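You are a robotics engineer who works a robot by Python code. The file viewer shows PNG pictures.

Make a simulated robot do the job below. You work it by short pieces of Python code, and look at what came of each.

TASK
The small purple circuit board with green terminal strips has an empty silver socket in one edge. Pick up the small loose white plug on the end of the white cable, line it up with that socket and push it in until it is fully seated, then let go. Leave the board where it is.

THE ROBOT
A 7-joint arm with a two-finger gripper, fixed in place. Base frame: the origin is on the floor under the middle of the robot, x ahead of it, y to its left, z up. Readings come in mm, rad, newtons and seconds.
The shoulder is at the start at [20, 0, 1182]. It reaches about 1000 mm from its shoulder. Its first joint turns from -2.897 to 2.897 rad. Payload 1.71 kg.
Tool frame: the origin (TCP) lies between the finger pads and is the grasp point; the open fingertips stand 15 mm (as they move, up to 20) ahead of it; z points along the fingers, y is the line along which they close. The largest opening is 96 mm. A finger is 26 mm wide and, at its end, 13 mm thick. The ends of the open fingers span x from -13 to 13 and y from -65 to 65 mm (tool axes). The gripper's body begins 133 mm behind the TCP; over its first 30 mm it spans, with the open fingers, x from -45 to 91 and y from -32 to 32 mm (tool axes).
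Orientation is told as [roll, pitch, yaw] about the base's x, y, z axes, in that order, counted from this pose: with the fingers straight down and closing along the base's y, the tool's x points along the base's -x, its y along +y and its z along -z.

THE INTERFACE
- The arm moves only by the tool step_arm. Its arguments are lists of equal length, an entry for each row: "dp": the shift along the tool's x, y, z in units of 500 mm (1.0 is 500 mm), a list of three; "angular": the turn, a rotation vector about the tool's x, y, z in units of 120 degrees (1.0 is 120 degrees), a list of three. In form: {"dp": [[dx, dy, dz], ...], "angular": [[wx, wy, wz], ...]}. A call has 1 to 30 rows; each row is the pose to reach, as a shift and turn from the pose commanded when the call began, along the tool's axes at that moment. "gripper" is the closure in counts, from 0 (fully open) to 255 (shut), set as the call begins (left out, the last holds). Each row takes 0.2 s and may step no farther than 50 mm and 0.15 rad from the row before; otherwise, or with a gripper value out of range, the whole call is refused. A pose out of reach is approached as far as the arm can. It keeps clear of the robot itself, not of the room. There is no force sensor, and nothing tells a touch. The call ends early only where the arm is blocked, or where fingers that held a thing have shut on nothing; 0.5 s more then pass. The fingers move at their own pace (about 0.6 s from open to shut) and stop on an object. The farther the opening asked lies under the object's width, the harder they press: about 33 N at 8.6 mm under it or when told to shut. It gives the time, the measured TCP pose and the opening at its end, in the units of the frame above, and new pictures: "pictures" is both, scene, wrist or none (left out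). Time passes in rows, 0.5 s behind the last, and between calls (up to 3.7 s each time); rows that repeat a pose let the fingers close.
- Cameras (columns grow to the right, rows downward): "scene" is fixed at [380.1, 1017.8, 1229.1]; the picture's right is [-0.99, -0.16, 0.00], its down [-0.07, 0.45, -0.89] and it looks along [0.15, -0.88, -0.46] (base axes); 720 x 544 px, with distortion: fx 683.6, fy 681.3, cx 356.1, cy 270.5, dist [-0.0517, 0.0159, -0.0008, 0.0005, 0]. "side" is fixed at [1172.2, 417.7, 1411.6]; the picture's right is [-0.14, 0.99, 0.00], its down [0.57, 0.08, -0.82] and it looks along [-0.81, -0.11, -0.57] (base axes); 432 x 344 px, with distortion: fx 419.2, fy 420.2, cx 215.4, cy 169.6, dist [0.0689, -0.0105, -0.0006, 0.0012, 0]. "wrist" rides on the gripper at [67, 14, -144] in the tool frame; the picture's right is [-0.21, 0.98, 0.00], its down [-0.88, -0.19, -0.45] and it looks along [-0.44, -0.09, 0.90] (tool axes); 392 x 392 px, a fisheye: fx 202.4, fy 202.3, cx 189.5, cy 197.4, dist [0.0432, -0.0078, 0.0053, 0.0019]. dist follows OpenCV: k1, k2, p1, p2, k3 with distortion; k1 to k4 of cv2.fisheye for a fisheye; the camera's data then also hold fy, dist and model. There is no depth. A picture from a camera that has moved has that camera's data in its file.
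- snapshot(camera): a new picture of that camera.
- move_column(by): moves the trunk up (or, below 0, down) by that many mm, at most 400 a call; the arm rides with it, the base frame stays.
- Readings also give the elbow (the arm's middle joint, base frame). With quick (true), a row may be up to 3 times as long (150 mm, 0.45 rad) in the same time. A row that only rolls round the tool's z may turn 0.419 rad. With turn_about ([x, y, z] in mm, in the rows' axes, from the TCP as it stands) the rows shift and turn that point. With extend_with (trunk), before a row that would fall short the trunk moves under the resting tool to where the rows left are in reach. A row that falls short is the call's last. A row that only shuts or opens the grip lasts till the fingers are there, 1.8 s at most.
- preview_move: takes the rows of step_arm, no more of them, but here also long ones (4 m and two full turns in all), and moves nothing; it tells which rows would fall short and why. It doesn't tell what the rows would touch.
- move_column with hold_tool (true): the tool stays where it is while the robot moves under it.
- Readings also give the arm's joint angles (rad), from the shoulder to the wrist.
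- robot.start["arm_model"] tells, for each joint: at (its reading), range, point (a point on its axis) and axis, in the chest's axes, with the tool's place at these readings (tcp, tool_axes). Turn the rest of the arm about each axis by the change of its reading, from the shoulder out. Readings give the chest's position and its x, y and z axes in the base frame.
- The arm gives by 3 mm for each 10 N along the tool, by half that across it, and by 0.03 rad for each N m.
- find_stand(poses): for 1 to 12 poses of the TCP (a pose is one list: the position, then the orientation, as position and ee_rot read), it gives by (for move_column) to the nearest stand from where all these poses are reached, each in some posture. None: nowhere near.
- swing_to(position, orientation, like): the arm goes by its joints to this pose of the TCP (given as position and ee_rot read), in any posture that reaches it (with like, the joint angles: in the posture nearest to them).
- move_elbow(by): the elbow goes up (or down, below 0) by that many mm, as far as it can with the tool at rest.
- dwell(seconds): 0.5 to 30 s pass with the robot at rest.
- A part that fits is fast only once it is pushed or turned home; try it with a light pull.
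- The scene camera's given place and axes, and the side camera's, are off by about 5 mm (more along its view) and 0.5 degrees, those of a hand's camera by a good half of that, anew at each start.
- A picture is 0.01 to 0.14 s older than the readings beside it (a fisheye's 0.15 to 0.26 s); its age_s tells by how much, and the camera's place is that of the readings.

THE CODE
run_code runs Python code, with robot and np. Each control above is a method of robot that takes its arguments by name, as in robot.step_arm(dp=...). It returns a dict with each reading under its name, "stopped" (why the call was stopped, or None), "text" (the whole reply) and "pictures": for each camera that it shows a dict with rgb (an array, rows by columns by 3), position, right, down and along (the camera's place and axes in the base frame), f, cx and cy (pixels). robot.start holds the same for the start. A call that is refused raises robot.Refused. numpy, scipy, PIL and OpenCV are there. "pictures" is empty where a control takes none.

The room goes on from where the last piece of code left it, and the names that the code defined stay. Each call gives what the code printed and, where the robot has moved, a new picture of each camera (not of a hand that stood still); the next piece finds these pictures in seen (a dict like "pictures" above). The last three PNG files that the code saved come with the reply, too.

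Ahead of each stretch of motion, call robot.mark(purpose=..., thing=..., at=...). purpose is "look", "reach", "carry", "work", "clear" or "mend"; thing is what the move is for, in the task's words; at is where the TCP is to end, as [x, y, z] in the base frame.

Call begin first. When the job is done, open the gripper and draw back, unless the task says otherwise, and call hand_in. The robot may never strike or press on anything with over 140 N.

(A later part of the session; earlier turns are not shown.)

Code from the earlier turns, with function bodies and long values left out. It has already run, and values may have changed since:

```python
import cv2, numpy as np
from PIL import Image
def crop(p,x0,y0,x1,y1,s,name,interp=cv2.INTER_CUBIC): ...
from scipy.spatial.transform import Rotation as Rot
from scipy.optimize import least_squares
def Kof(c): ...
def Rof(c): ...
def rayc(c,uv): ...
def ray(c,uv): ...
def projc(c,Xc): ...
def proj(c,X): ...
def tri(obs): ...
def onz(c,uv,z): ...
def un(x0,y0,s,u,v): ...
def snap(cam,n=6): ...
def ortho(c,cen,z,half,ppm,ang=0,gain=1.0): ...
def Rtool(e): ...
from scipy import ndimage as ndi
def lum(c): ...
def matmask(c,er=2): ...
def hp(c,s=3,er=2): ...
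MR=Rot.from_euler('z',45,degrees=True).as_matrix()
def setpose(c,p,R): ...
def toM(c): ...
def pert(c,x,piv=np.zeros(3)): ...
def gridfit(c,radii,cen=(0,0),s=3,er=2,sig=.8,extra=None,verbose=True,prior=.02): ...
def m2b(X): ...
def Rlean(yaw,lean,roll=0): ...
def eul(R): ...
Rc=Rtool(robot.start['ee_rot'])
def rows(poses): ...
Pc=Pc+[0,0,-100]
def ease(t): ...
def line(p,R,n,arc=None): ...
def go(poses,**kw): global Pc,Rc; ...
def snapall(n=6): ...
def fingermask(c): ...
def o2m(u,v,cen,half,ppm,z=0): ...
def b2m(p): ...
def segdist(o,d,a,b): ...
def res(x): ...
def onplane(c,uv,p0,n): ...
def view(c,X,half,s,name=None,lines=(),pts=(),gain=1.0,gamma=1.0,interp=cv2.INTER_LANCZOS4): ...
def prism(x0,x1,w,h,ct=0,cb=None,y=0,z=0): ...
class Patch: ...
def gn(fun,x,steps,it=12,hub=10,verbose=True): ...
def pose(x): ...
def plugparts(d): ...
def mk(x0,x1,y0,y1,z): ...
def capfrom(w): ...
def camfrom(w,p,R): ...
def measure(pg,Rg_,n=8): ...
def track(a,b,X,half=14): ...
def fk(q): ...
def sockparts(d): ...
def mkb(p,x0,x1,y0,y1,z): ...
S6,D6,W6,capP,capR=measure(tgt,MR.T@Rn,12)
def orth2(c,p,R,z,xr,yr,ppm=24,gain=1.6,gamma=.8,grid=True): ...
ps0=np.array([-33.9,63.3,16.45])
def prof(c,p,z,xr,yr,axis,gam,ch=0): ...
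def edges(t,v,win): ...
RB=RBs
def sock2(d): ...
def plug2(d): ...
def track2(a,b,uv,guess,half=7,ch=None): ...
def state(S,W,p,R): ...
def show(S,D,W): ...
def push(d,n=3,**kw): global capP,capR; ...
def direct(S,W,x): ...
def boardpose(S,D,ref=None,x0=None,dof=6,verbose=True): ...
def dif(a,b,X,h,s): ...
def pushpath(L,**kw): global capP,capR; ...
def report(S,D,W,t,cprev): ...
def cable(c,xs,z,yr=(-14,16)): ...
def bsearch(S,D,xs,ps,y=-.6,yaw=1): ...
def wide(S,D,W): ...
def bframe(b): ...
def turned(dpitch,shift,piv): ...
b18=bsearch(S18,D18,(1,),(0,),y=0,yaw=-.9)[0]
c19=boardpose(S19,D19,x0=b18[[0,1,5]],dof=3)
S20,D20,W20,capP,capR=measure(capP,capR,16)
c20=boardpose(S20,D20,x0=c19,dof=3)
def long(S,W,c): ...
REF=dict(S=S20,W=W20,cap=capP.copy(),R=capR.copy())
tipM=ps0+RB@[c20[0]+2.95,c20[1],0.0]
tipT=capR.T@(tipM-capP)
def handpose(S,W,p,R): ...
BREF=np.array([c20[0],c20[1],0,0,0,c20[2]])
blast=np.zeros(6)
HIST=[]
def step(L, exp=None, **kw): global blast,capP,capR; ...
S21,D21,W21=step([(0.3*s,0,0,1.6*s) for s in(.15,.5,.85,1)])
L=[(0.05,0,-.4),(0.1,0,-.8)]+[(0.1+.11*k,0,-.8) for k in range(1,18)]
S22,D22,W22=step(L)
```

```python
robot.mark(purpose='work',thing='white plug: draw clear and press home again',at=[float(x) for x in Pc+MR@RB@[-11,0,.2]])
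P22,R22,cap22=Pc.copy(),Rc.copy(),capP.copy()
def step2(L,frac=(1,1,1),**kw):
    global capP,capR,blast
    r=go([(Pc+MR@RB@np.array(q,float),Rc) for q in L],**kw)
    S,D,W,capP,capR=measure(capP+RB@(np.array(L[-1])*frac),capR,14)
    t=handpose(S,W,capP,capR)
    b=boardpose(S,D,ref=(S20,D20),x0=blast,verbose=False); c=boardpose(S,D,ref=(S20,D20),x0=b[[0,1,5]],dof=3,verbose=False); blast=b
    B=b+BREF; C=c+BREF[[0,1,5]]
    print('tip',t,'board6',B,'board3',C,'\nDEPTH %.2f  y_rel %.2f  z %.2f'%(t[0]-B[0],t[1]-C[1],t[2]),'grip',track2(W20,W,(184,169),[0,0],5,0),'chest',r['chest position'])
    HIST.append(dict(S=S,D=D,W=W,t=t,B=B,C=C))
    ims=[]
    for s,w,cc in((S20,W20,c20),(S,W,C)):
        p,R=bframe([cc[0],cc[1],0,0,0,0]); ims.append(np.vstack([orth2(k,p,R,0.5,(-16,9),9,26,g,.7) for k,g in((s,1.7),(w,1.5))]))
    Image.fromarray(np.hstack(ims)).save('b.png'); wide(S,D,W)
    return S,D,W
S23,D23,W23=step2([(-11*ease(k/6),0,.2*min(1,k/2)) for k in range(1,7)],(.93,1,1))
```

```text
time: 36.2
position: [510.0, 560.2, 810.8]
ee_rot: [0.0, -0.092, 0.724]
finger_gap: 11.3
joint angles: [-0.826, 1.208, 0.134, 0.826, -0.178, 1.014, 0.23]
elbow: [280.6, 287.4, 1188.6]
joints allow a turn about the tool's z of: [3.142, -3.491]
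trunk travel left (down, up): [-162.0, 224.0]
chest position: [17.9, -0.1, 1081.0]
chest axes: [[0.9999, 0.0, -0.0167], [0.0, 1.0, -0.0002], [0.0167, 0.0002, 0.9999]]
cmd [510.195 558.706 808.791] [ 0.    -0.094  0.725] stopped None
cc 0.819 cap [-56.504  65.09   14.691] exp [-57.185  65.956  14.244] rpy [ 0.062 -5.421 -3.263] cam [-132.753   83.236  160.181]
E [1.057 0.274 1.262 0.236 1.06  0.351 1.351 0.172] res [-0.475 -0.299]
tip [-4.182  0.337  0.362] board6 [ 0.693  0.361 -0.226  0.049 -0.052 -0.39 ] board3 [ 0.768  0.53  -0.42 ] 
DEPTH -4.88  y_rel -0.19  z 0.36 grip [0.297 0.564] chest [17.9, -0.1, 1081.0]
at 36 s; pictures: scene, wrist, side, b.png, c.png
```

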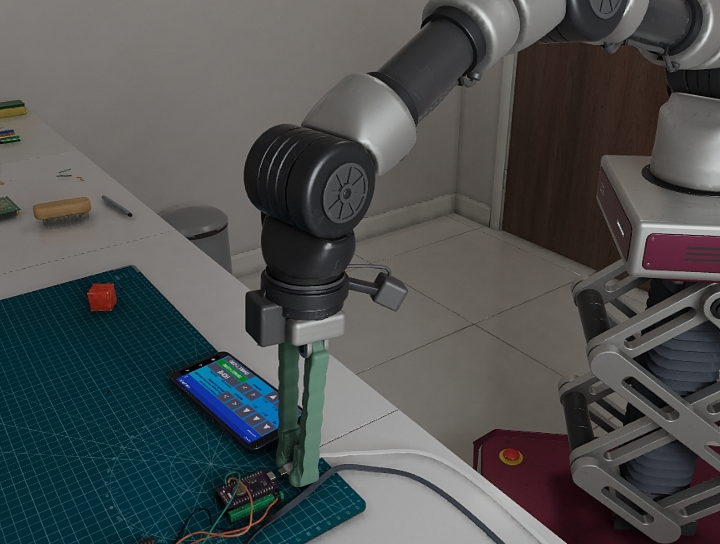

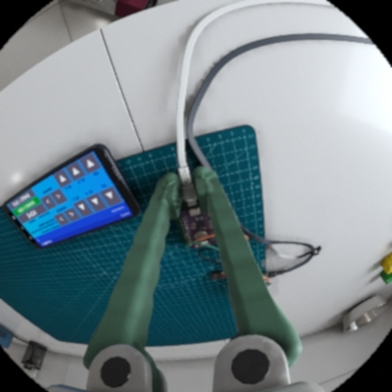

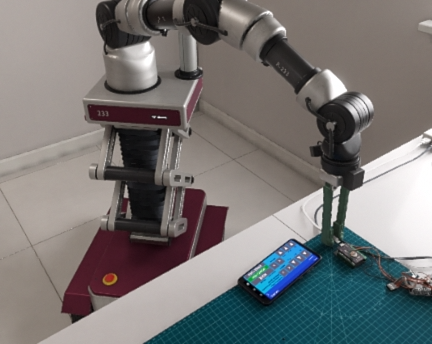

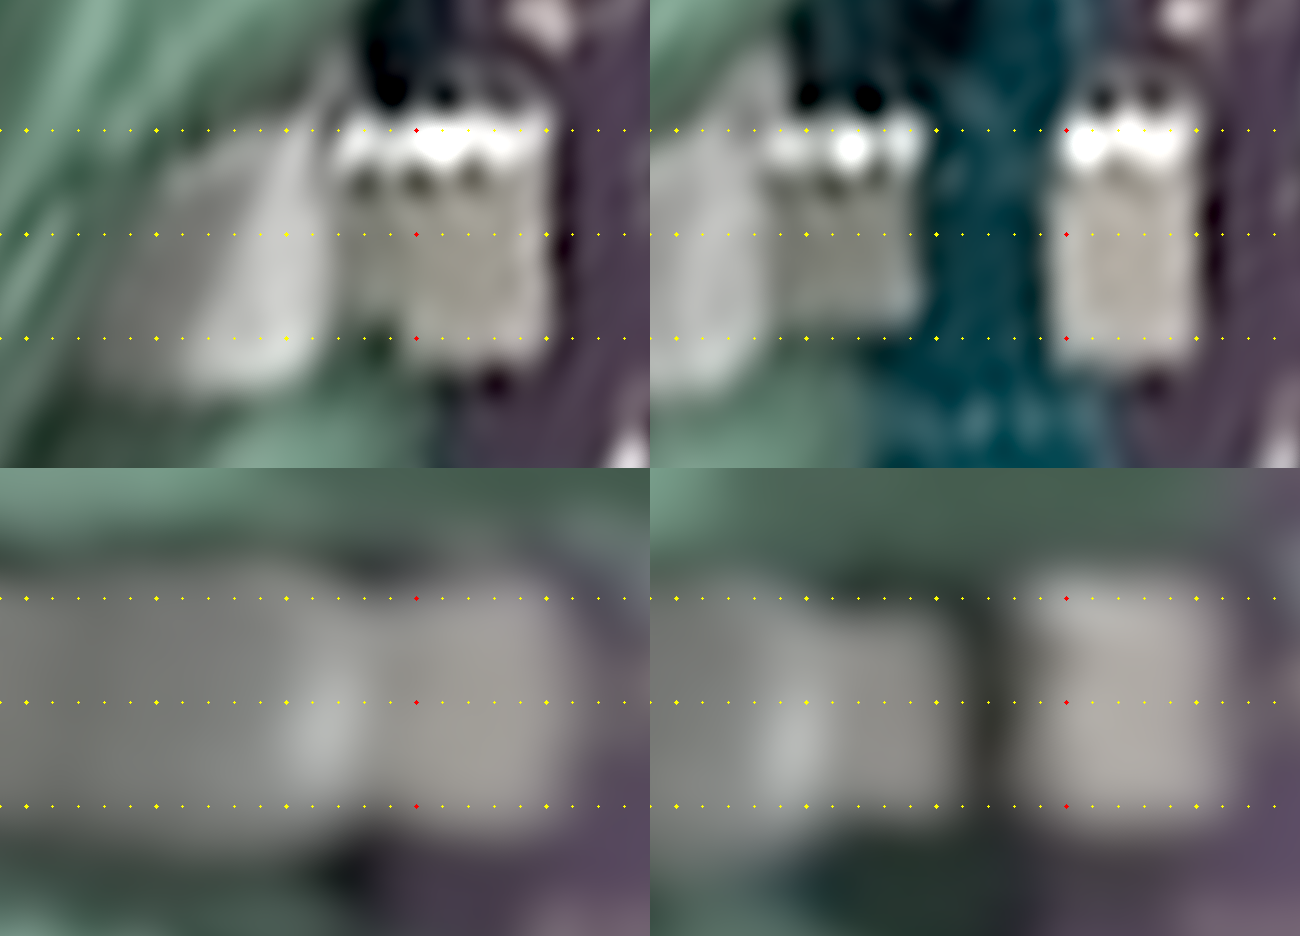

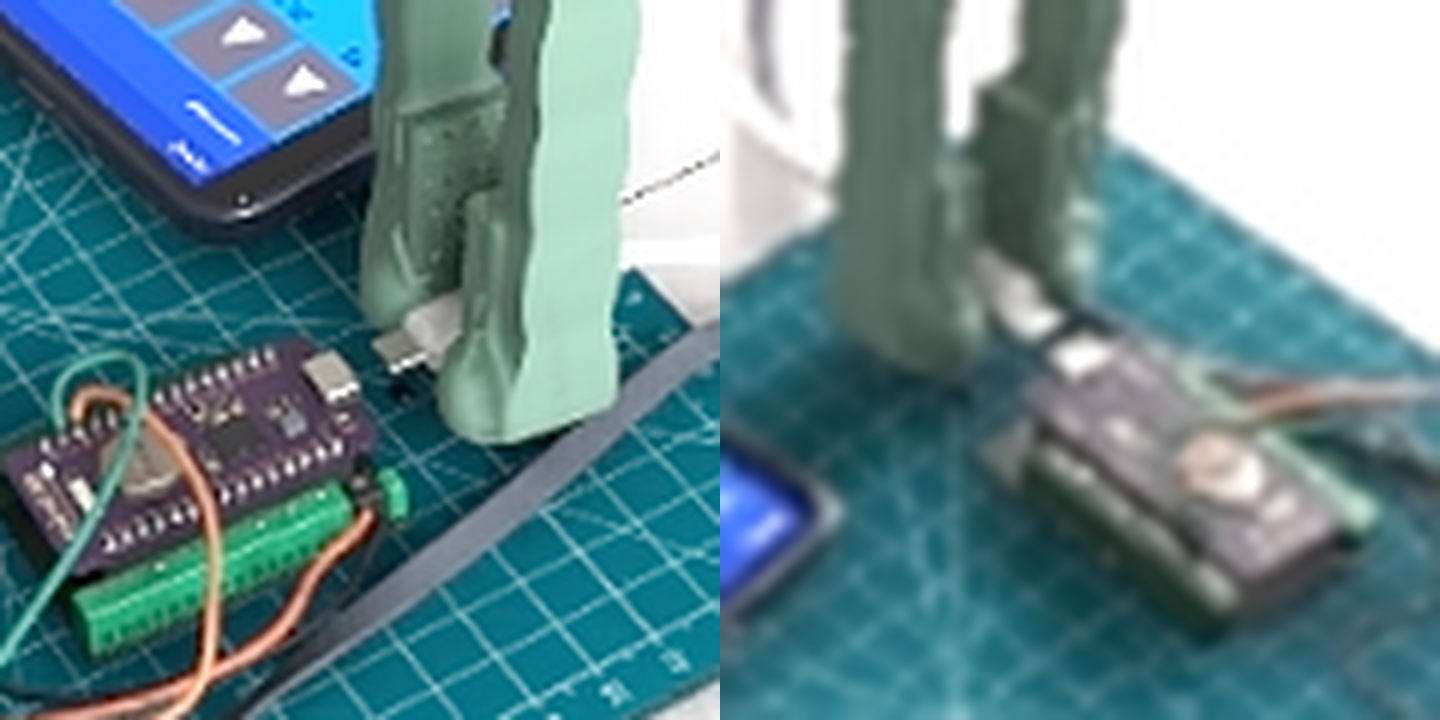

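```python
def handpose(S,W,p,R):
    t=p+R@tipT;E=[]
    for loc in([-7,14,2],[-9,-12,-4],[6,19,0],[-8,14,-14]):
        X0=REF['cap']+REF['R']@loc;X1=p+R@loc;g=proj(S,X1)-proj(S,X0)
        E.append(track2(REF['S'],S,proj(S,X0),g,7,0)-g)
    e=np.median(E,0); us,uw=proj(S,t)+e,proj(W,t)
    X=least_squares(lambda X:np.r_[(proj(S,X)-us)*4,proj(W,X)-uw],t).x; return RB.T@(X-ps0)
robot.mark(purpose='work',thing='white plug into the silver socket',at=[float(x) for x in Pc+MR@RB@[10,0,0]])
S24,D24,W24=step2([(5.0*s,-.1*s,0) for s in(.25,.75,1)],(.85,1,1))
```

```text
time: 37.4
position: [513.9, 563.2, 811.2]
ee_rot: [-0.001, -0.094, 0.725]
finger_gap: 11.3
joint angles: [-0.827, 1.229, 0.136, 0.78, -0.178, 1.038, 0.225]
elbow: [281.3, 289.6, 1183.1]
joints allow a turn about the tool's z of: [2.967, -3.316]
trunk travel left (down, up): [-162.0, 224.0]
chest position: [17.8, -0.2, 1081.0]
chest axes: [[0.9999, 0.0, -0.0166], [0.0, 1.0, -0.0001], [0.0166, 0.0001, 0.9999]]
cmd [514.003 561.947 808.791] [ 0.    -0.094  0.725] stopped None
cc 0.825 cap [-52.399  64.965  13.059] exp [-52.268  64.734  14.691] rpy [ 0.099 -5.31  -3.244] cam [-128.377   82.973  158.708]
tip [ 0.114 -0.115 -0.409] board6 [ 0.715  0.499 -0.042  0.048  0.229 -0.601] board3 [ 0.769  0.542 -0.427] 
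DEPTH -0.60  y_rel -0.66  z -0.41 grip [0.119 0.037] chest [17.8, -0.2, 1081.0]
at 37 s; pictures: scene, wrist, side, b.png, c.png
```

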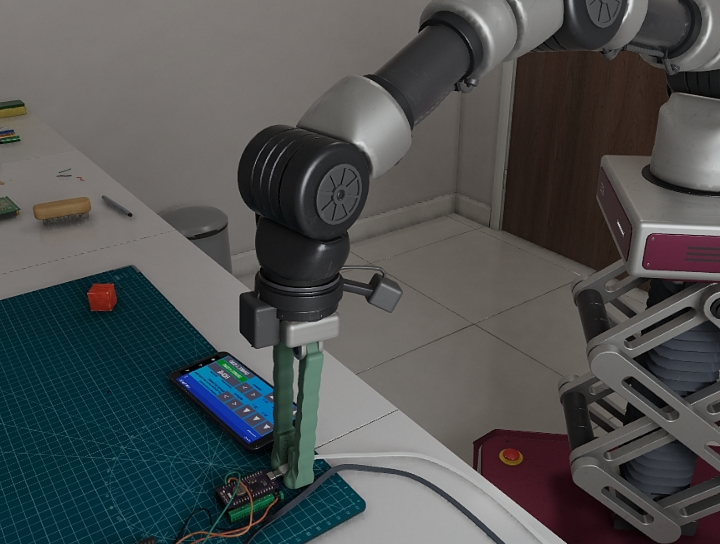

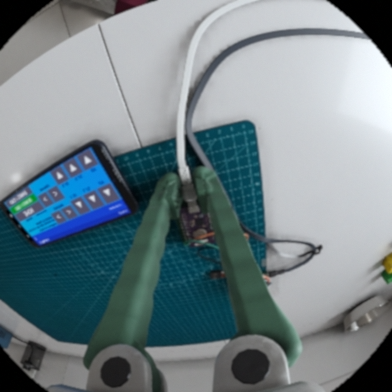

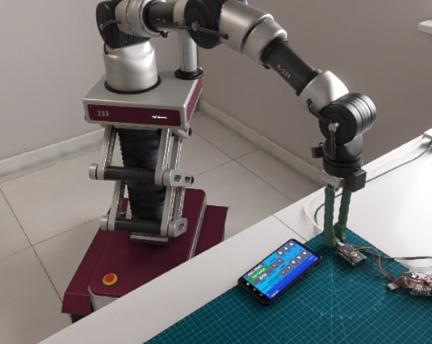

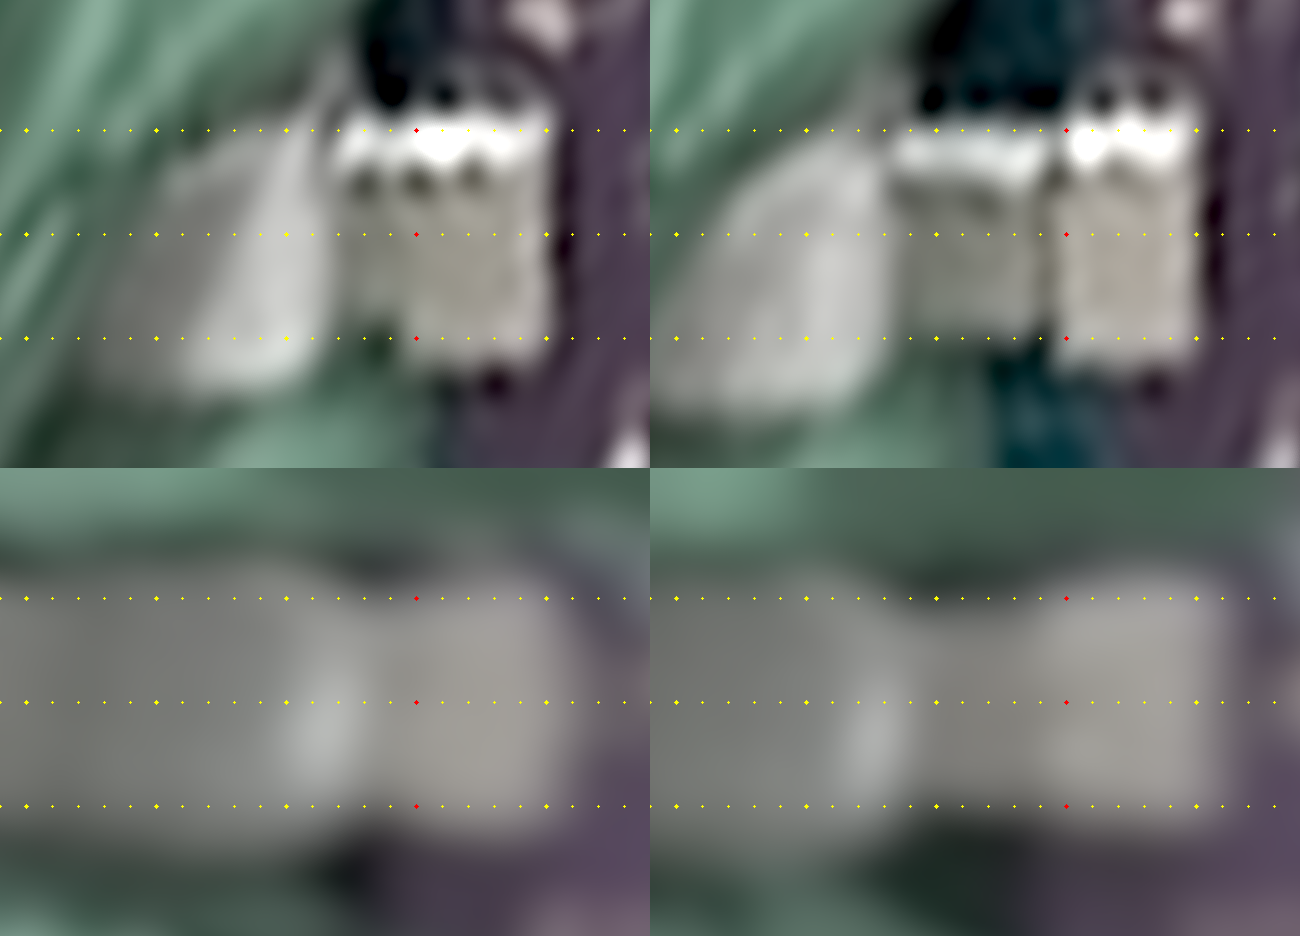

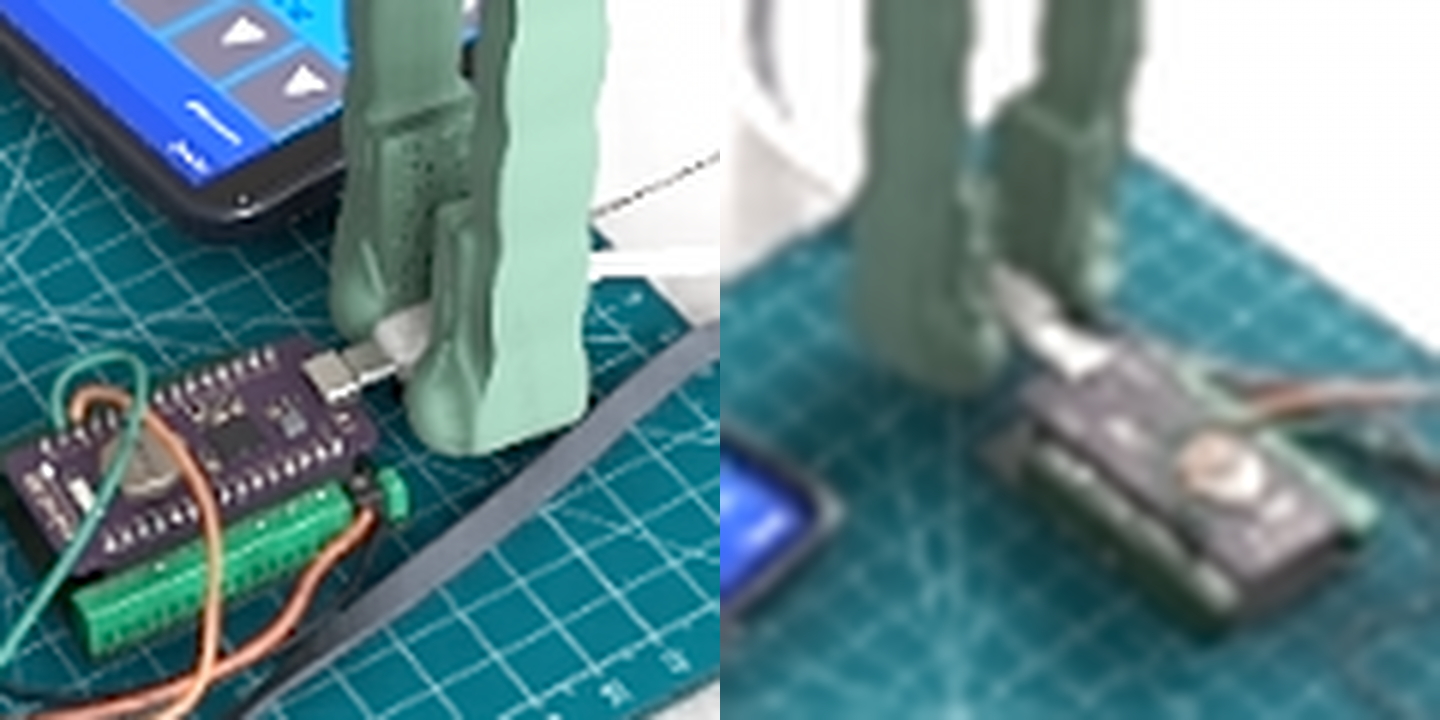

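```python
S25,D25,W25=step2([(0,.45,.25),(.3,.45,.25),(1.2,.4,.25),(2.4,.35,.25),(3.6,.3,.2),(4.5,.3,.15),(5.0,.3,.1)],(.95,1,1))
```

```text
time: 39.3
position: [518.3, 566.1, 812.1]
ee_rot: [-0.001, -0.094, 0.725]
finger_gap: 11.3
joint angles: [-0.829, 1.253, 0.136, 0.724, -0.176, 1.07, 0.218]
elbow: [282.7, 295.9, 1172.4]
joints allow a turn about the tool's z of: [2.967, -3.316]
trunk travel left (down, up): [-162.0, 224.0]
chest position: [17.9, -0.2, 1081.0]
chest axes: [[0.9999, 0.0, -0.0167], [0.0, 1.0, -0.0001], [0.0167, 0.0001, 0.9999]]
cmd [517.546 565.488 808.891] [ 0.    -0.094  0.725] stopped None
cc 0.81 cap [-48.264  65.591  14.177] exp [-47.64   64.978  13.159] rpy [ 0.075 -5.375 -3.249] cam [-124.402   83.679  159.733]
tip [ 5.363  0.274 -0.319] board6 [ 5.782 -0.748  0.184 -0.153  0.292  1.578] board3 [ 5.773 -0.829  1.701] 
DEPTH -0.42  y_rel 1.10  z -0.32 grip [0.058 0.173] chest [17.9, -0.2, 1081.0]
at 39 s; pictures: scene, wrist, side, b.png, c.png
```

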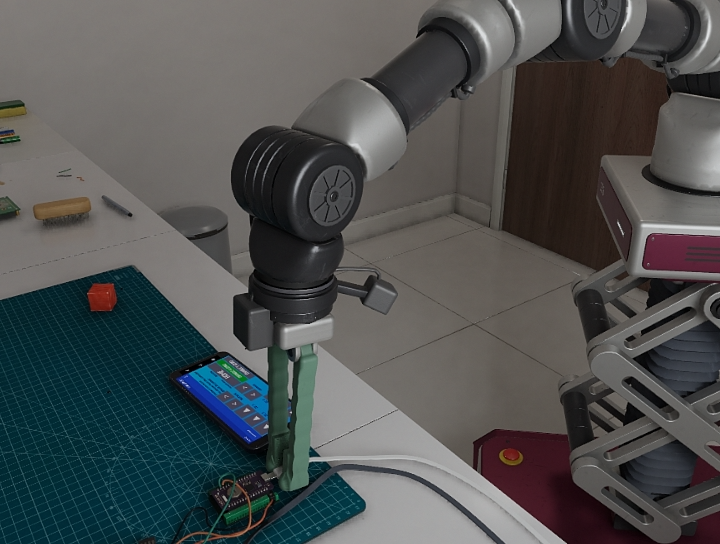

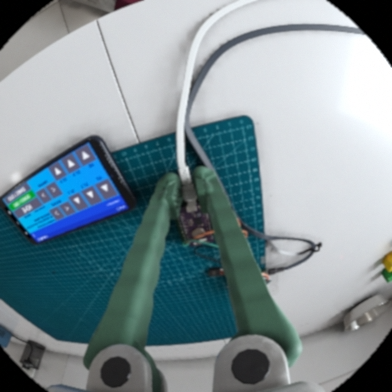

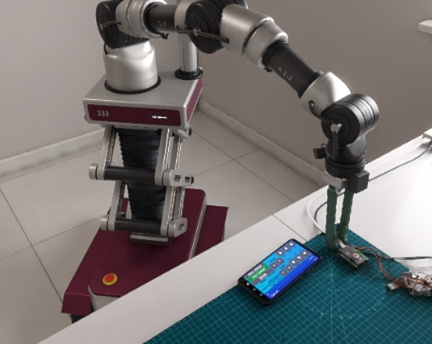

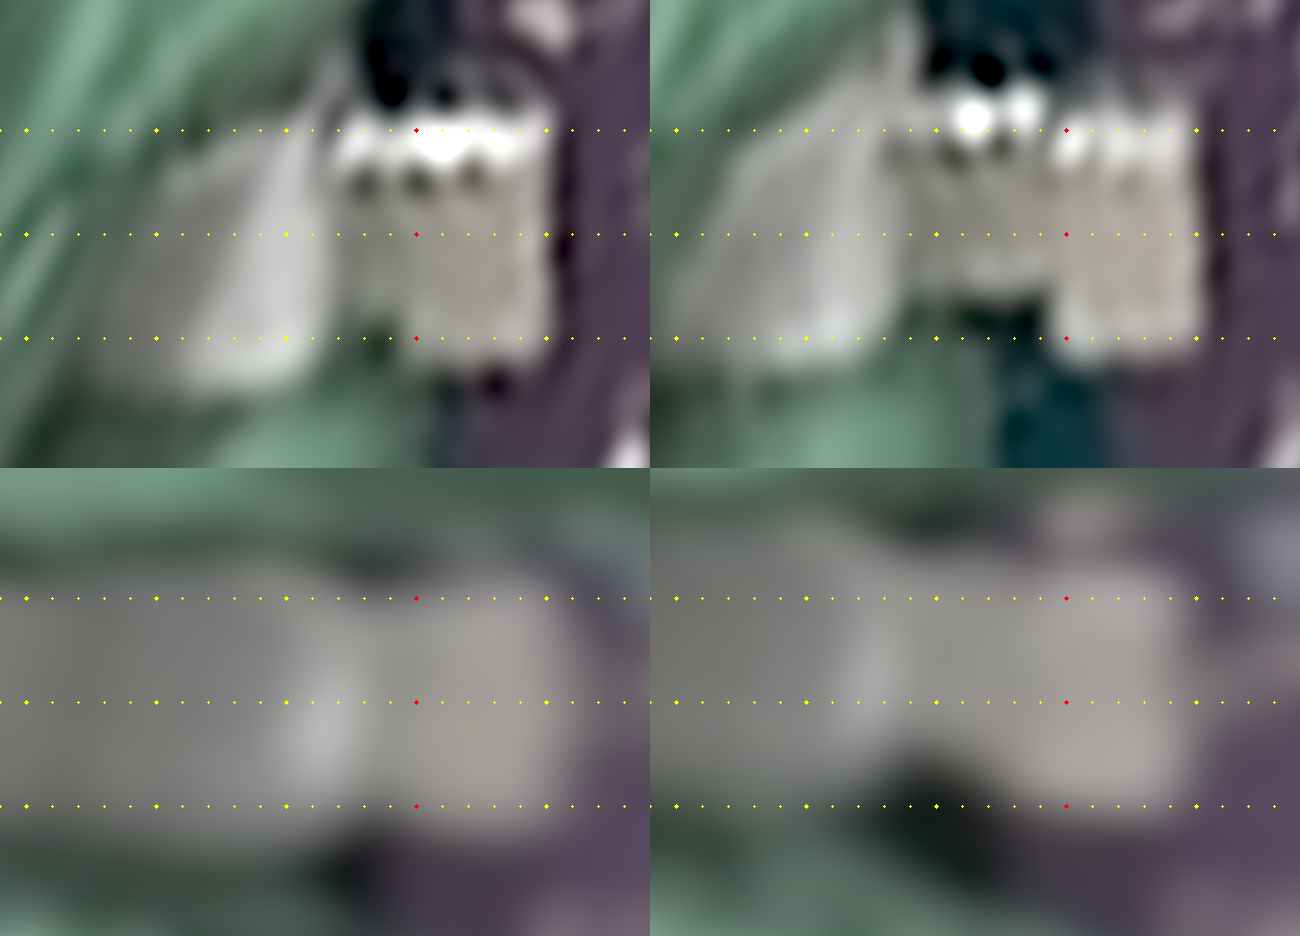

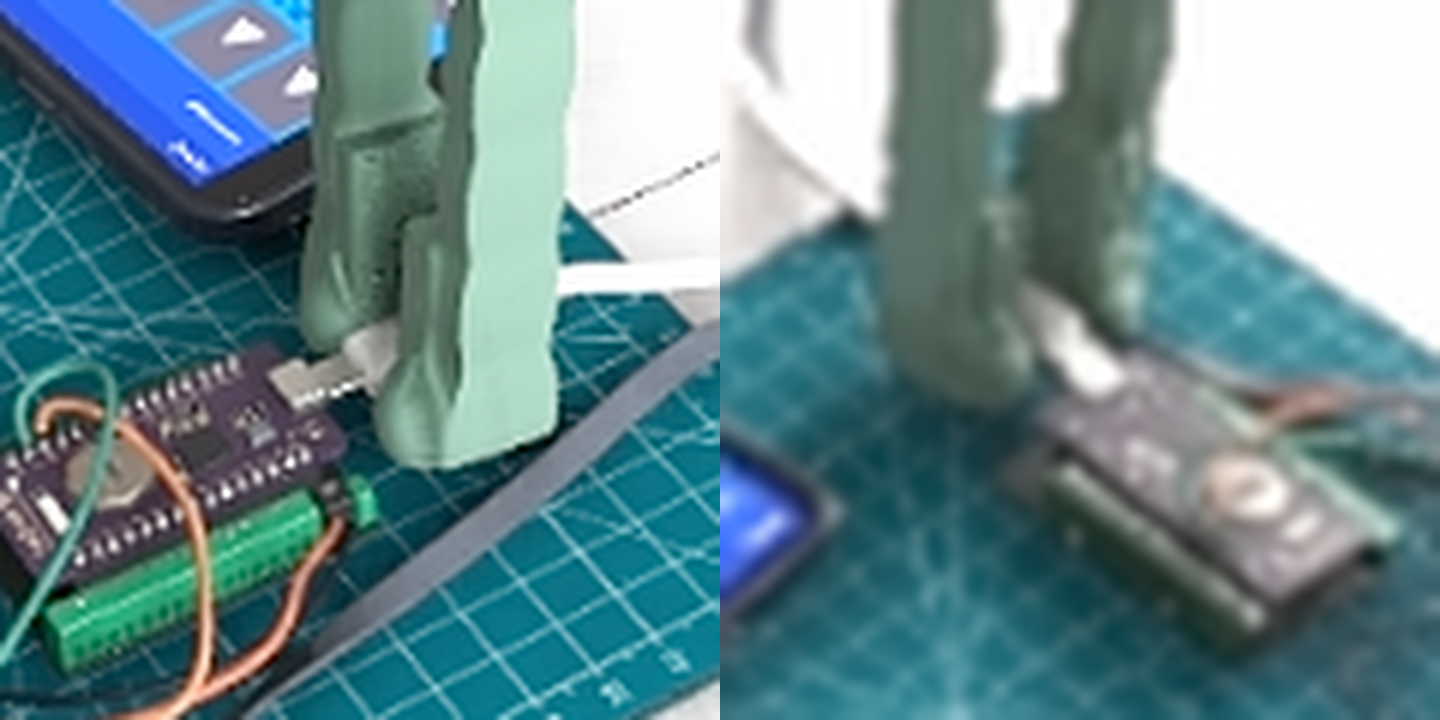

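```python
def pre(k,s1=.8,s2=3.0,ch=None):
    L=np.log((lum(k) if ch is None else k['f32'][...,ch])+25); return ndi.spline_filter(cv2.GaussianBlur(L,(0,0),s1)-cv2.GaussianBlur(L,(0,0),s2))
def samp(B,uv): return ndi.map_coordinates(B,uv.T[::-1],prefilter=False,mode='nearest')
class Hand:
    def __init__(s,S,D,p,R,gap):
        s.it=[]
        for c,st in((S,.8),(D,1.2)):
            v=R.T@(c['position']-p); h=np.cross(v,[0,0,1]); h/=np.linalg.norm(h)
            a,z=np.meshgrid(np.arange(-13,13.1,st),np.arange(-100,9,st)); Q=[]
            for sy in(-1,1): Q.append(np.outer(a.ravel(),h)+np.c_[0*z.ravel(),sy*(gap/2+7.5-z.ravel()*.09),z.ravel()])
            a,z=np.meshgrid(np.arange(-45,45,st*1.5),np.arange(-190,-125,st*1.5)); Q.append(np.outer(a.ravel(),h)+np.c_[0*z.ravel(),0*z.ravel(),z.ravel()])
            Q=np.vstack(Q); s.it.append((Q,samp(pre(c),proj(c,p+Q@R.T))))
    def fit(s,S,D,p,R):
        Bs=[pre(S),pre(D)]
        def f(x):
            R2=Rot.from_rotvec(x[3:]/200).as_matrix()@R
            return np.concatenate([samp(B,proj(c,p+x[:3]+Q@R2.T))-T for c,B,(Q,T) in zip((S,D),Bs,s.it)]+[np.repeat(x[3:]*[.02,.02,.05],100)])
        r=least_squares(f,np.zeros(6),loss='cauchy',f_scale=.03)
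        return p+r.x[:3],Rot.from_rotvec(r.x[3:]/200).as_matrix()@R
class Wr:
    def __init__(s,W):
        v,u=np.mgrid[0:392,0:392]; uv=np.c_[u.ravel(),v.ravel()].astype(float); ok=(np.hypot(u-190,v-197)<200).ravel()&~ndi.binary_dilation(ndi.binary_opening(fingermask(W)&(u>70),iterations=2),iterations=7).ravel()
        uv=uv[ok]; d=ray(W,uv); uv=uv[d[:,2]<-.2]; X=onz(W,uv,0); Xp=onz(W,uv,8.5)
        ph=(Xp[:,0]>-104)&(Xp[:,0]<-36)&(Xp[:,1]<2)&(Xp[:,1]>-140); nearph=(X[:,0]>-125)&(X[:,0]<-5)&(X[:,1]<25)&(X[:,1]>-185)
        mt=~nearph&(X[:,0]>-205)&(X[:,0]<380)&(X[:,1]>-300)&((X[:,1]<42)|((X[:,1]>105)&(X[:,1]<140)&(X[:,0]>-100)&(X[:,0]<0)))
        s.X=np.r_[Xp[ph],X[mt]]; s.T=samp(pre(W,1.,3.),np.r_[uv[ph],uv[mt]])
    def fit(s,W):
        B=pre(W,1.,3.); piv=np.array([-40,60,15.])
        r=least_squares(lambda x:samp(B,proj(pert(W,x,piv),s.X))-s.T,np.zeros(6),loss='cauchy',f_scale=.03)
        return pert(W,r.x,piv)
HH=Hand(S20,D20,REF['cap'],REF['R'],11.3); WW=Wr(W20)
def alltips(S,D,W,HH=HH,tT=None):
    tT=tipT if tT is None else tT
    W2_=WW.fit(W); p,R=capfrom(W2_); p2,R2=HH.fit(S,D,p,R)
    return RB.T@(p+R@tT-ps0),RB.T@(p2+R2@tT-ps0),W2_,p2,R2
for h in HIST:
    a,b,W2_,p2,R2=alltips(h['S'],h['D'],h['W']); print('old',h['t'],'wrist2',a,'fixedcams',b,'fused2',handpose(h['S'],W2_,*capfrom(W2_)),'board',h['B'][:3],h['C'][:2])
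print('first grip')
W6b=WW.fit(W6); p6,R6=capfrom(W6b); H6=Hand(S6,D6,p6,R6,10.9); tT6=R6.T@(ps0+RB@[-3.9,-.43,0]-p6)
for k in range(7,15):
    S,D,W=[globals()[n+str(k)] for n in 'SDW']; a,b,*_=alltips(S,D,W,H6,tT6); print(k,globals()['t%d'%k]+[1.1,0,0],a,b)
```

```text
old [4.212 0.728 0.5  ] wrist2 [4.293 0.589 0.68 ] fixedcams [4.087 0.862 0.127] fused2 [4.074 0.904 0.395] board [1.462 0.936 0.561] [1.376 0.503]
old [ 5.78   0.865 -0.507] wrist2 [ 5.79   0.831 -0.422] fixedcams [ 5.736  0.532 -1.015] fused2 [ 5.718  0.945 -0.54 ] board [ 2.604  0.677 -0.145] [2.679 0.825]
old [-4.182  0.337  0.362] wrist2 [-3.692 -0.002  0.26 ] fixedcams [-4.706  0.247 -0.496] fused2 [-4.423  0.656  0.173] board [ 0.693  0.361 -0.226] [0.768 0.53 ]
old [ 0.114 -0.115 -0.409] wrist2 [ 0.444  0.118 -1.447] fixedcams [ 0.338  0.028 -0.519] fused2 [ 0.119 -0.098 -0.394] board [ 0.715  0.499 -0.042] [0.769 0.542]
old [ 5.363  0.274 -0.319] wrist2 [ 4.474  1.015 -0.24 ] fixedcams [ 5.568  0.204 -0.426] fused2 [ 5.364  0.299 -0.305] board [ 5.782 -0.748  0.184] [ 5.773 -0.829]
first grip
7 [-0.48   0.75   0.385] [ 0.048  0.734 -0.592] [-0.481  0.357  0.203]
8 [0.52  0.41  0.387] [ 1.057  0.285 -0.436] [ 0.411  0.039 -0.057]
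9 [ 0.979 -0.124  0.433] [ 1.413 -0.165 -0.357] [ 0.988 -0.527 -0.036]
10 [ 3.642 -0.789 -0.205] [ 3.916 -0.735 -0.863] [ 3.743 -1.11  -0.377]
11 [ 6.116 -0.58  -0.234] [ 6.305 -0.691 -0.332] [ 6.053 -0.499 -0.55 ]
12 [ 4.495 -0.346 -0.06 ] [ 5.095 -0.644 -0.535] [ 4.171 -0.759 -0.858]
13 [ 7.223  0.039 -0.814] [ 7.405 -0.06  -1.016] [ 7.134 -0.066 -1.074]
14 [ 6.062 -0.367  0.047] [ 6.758 -0.607 -0.719] [ 5.795 -0.6   -0.571]
at 39 s; pictures: none, as the robot has not moved
```

```python
def step3(L,frac=(1,1,1),settle=2,**kw):
    global capP,capR,blast
    L=list(L)+[L[-1]]*settle
    r=go([(Pc+MR@RB@np.array(q,float),Rc) for q in L],**kw)
    S,D,W,capP,capR=measure(capP+RB@(np.array(L[-1])*frac),capR,14)
    a,b2,W,p2,R2=alltips(S,D,W); capP,capR=capfrom(W); t=handpose(S,W,capP,capR)
    b=boardpose(S,D,ref=(S20,D20),x0=blast,verbose=False); c=boardpose(S,D,ref=(S20,D20),x0=b[[0,1,5]],dof=3,verbose=False); blast=b
    B=b+BREF; C=c+BREF[[0,1,5]]
    print('tip wrist',a,'fixed',b2,'fused',t,'\nboard6',B,'board3',C,'\nDEPTH %.2f  y_rel %.2f  z %.2f'%(t[0]-B[0]+.3,t[1]-C[1],t[2]),'grip',track2(W20,W,(184,169),[0,0],5,0),'chest',r['chest position'])
    HIST.append(dict(S=S,D=D,W=W,t=t,B=B,C=C))
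    ims=[]
    for s,w,cc in((S20,W20,c20),(S,W,C)):
        p,R=bframe([cc[0],cc[1],0,0,0,0]); ims.append(np.vstack([orth2(k,p,R,0.5,(-16,9),9,26,g,.7) for k,g in((s,1.7),(w,1.5))]))
    Image.fromarray(np.hstack(ims)).save('b.png')
    return S,D,W
def direct2(h):
    global ps0
    k=ps0.copy(); ps0=k+RB@[h['C'][0],h['C'][1],0]
    try: direct(h['S'],h['W'],h['t'][0]-h['C'][0]+.6)
    finally: ps0=k
robot.mark(purpose='mend',thing='white plug: line up with the silver socket again',at=[float(x) for x in Pc+MR@RB@[-2,-1,.3]])
S26,D26,W26=step3([(-1.2,-.3,.1),(-2.0,-1.0,.3)],(.2,1,1)); direct2(HIST[-1])
```

```text
time: 40.2
position: [518.3, 565.2, 812.0]
ee_rot: [-0.001, -0.094, 0.725]
finger_gap: 11.3
joint angles: [-0.827, 1.241, 0.136, 0.75, -0.176, 1.054, 0.22]
elbow: [282.7, 294.6, 1175.3]
joints allow a turn about the tool's z of: [2.967, -3.316]
trunk travel left (down, up): [-162.0, 224.0]
chest position: [17.9, -0.2, 1081.0]
chest axes: [[0.9999, 0.0, -0.0167], [0.0, 1.0, -0.0001], [0.0167, 0.0001, 0.9999]]
cmd [516.712 563.413 809.191] [ 0.    -0.094  0.725] stopped None
cc 0.815 cap [-49.467  64.243  14.661] exp [-48.723  64.617  14.477] rpy [ 0.075 -5.394 -3.268] cam [-125.648   82.359  160.191]
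tip wrist [ 3.407 -0.423  0.172] fixed [ 3.437 -0.624 -0.495] fused [ 3.459 -0.359 -0.063] 
board6 [ 4.735 -1.595 -0.01  -0.274  0.251  2.687] board3 [ 4.777 -1.544  2.813] 
DEPTH -0.98  y_rel 1.19  z -0.06 grip [ 0.053 -0.273] chest [17.9, -0.2, 1081.0]
1 W [-2.662  4.919] [-4.126  4.982] [-8.912  5.166] S [-1.754  5.2   -3.864  4.45 ] dy 0.74 dz -0.27
2.2 W [-2.133  4.463] [-3.733  4.743] [-8.823  4.885] S [-1.551  5.2   -3.688  4.5  ] dy 0.70 dz -0.30
at 40 s; pictures: scene, wrist, side, b.png
```

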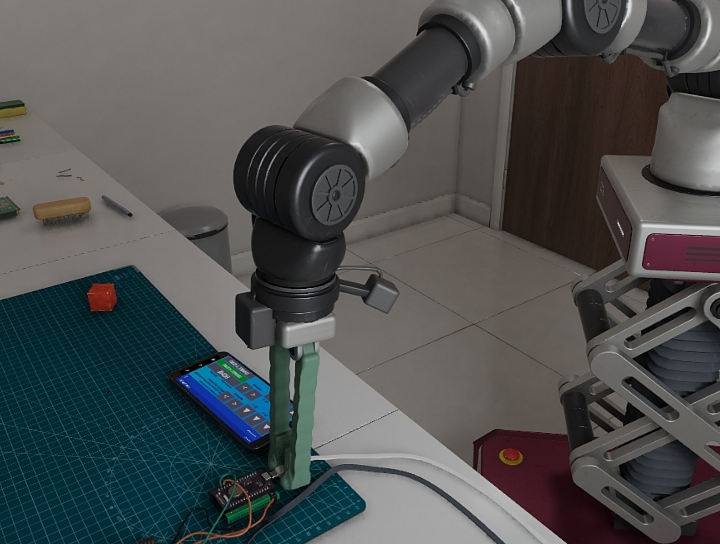

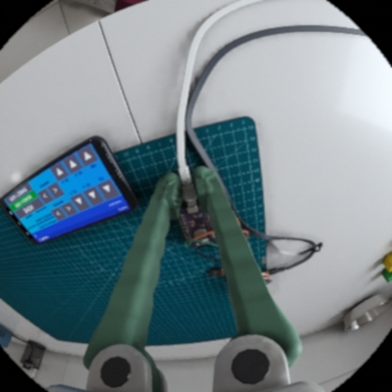

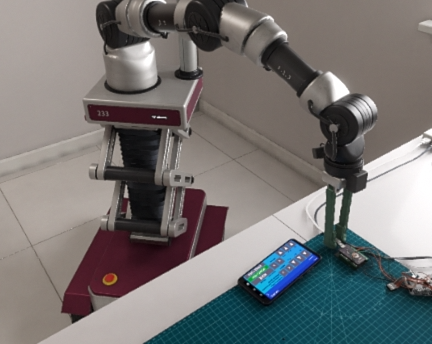

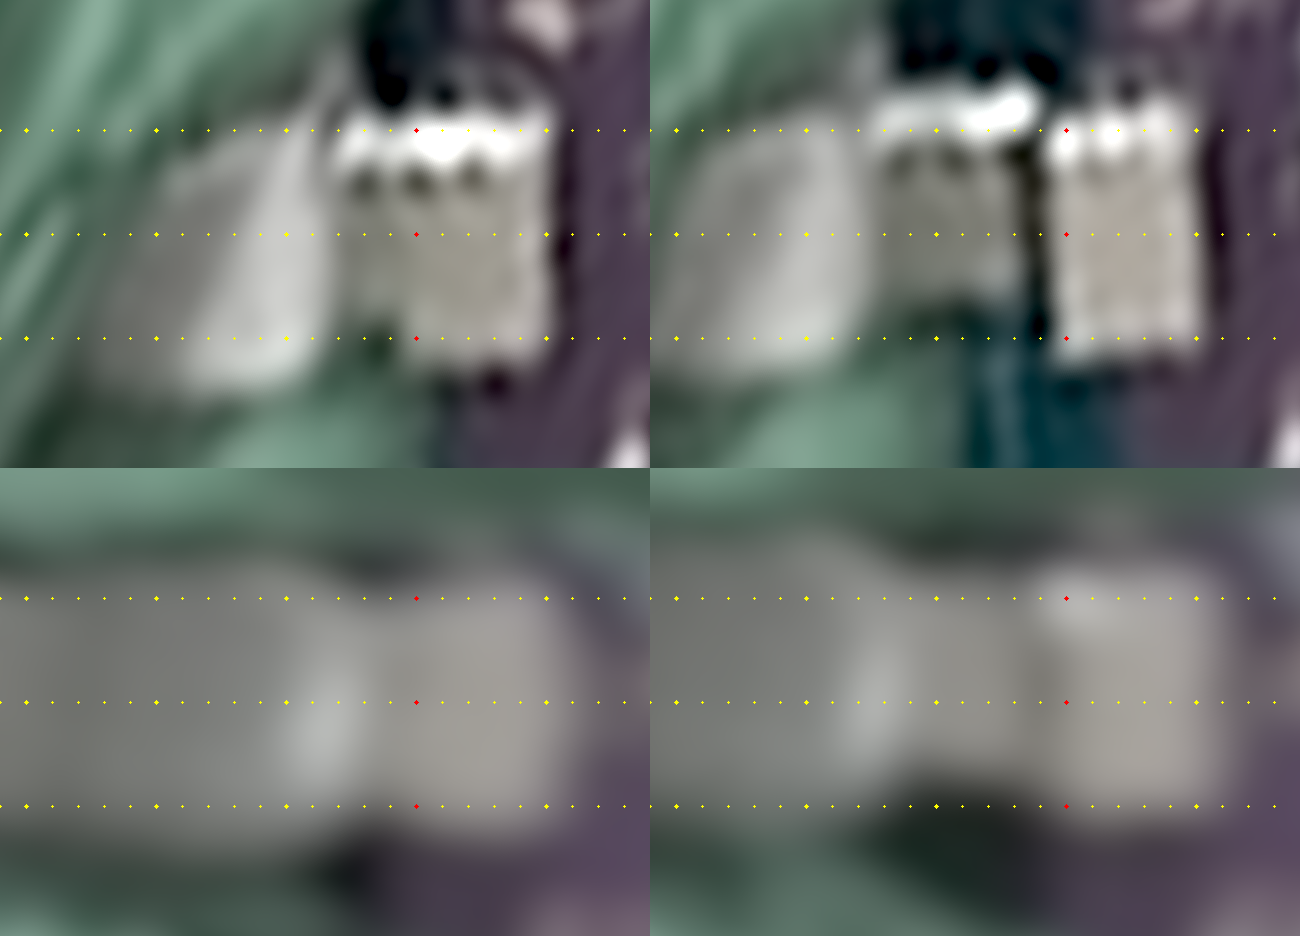

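```python
S27,D27,W27=step3([(.1,-.5,.15),(.2,-.95,.3)],(.2,1,1)); direct2(HIST[-1])
Image.fromarray(np.hstack([dif(a,b,ps0+[22,0,0],55,6) for a,b in((S26,S25),(S27,S26))])).save('a.png')
```

```text
time: 41.1
position: [517.7, 564.0, 811.8]
ee_rot: [-0.001, -0.094, 0.725]
finger_gap: 11.3
joint angles: [-0.826, 1.239, 0.136, 0.754, -0.176, 1.052, 0.22]
elbow: [283.6, 287.5, 1178.5]
joints allow a turn about the tool's z of: [2.967, -3.316]
trunk travel left (down, up): [-162.0, 224.0]
chest position: [17.8, -0.2, 1081.0]
chest axes: [[0.9999, 0.0, -0.0167], [0.0, 1.0, -0.0001], [0.0167, 0.0001, 0.9999]]
cmd [517.492 562.835 809.491] [ 0.    -0.094  0.725] stopped None
cc 0.818 cap [-49.842  63.603  14.423] exp [-49.47   63.329  14.927] rpy [ 0.084 -5.365 -3.241] cam [-125.96    81.654  159.994]
tip wrist [ 3.067 -1.03  -0.043] fixed [ 3.068 -1.374 -0.413] fused [ 3.105 -1.072 -0.021] 
board6 [ 4.748 -1.584 -0.008 -0.274  0.233  2.692] board3 [ 4.789 -1.538  2.807] 
DEPTH -1.34  y_rel 0.47  z -0.02 grip [ 0.094 -0.205] chest [17.8, -0.2, 1081.0]
1 W [-3.201  4.373] [-4.326  4.983] [-9.323  5.151] S [-2.382  4.35  -3.865  4.45 ] dy 0.30 dz 0.03
2.2 W [-2.695  3.93 ] [-3.947  4.693] [-9.245  4.864] S [-2.122  4.4   -3.692  4.5  ] dy 0.28 dz -0.03
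at 41 s; pictures: scene, wrist, side, b.png, a.png
```

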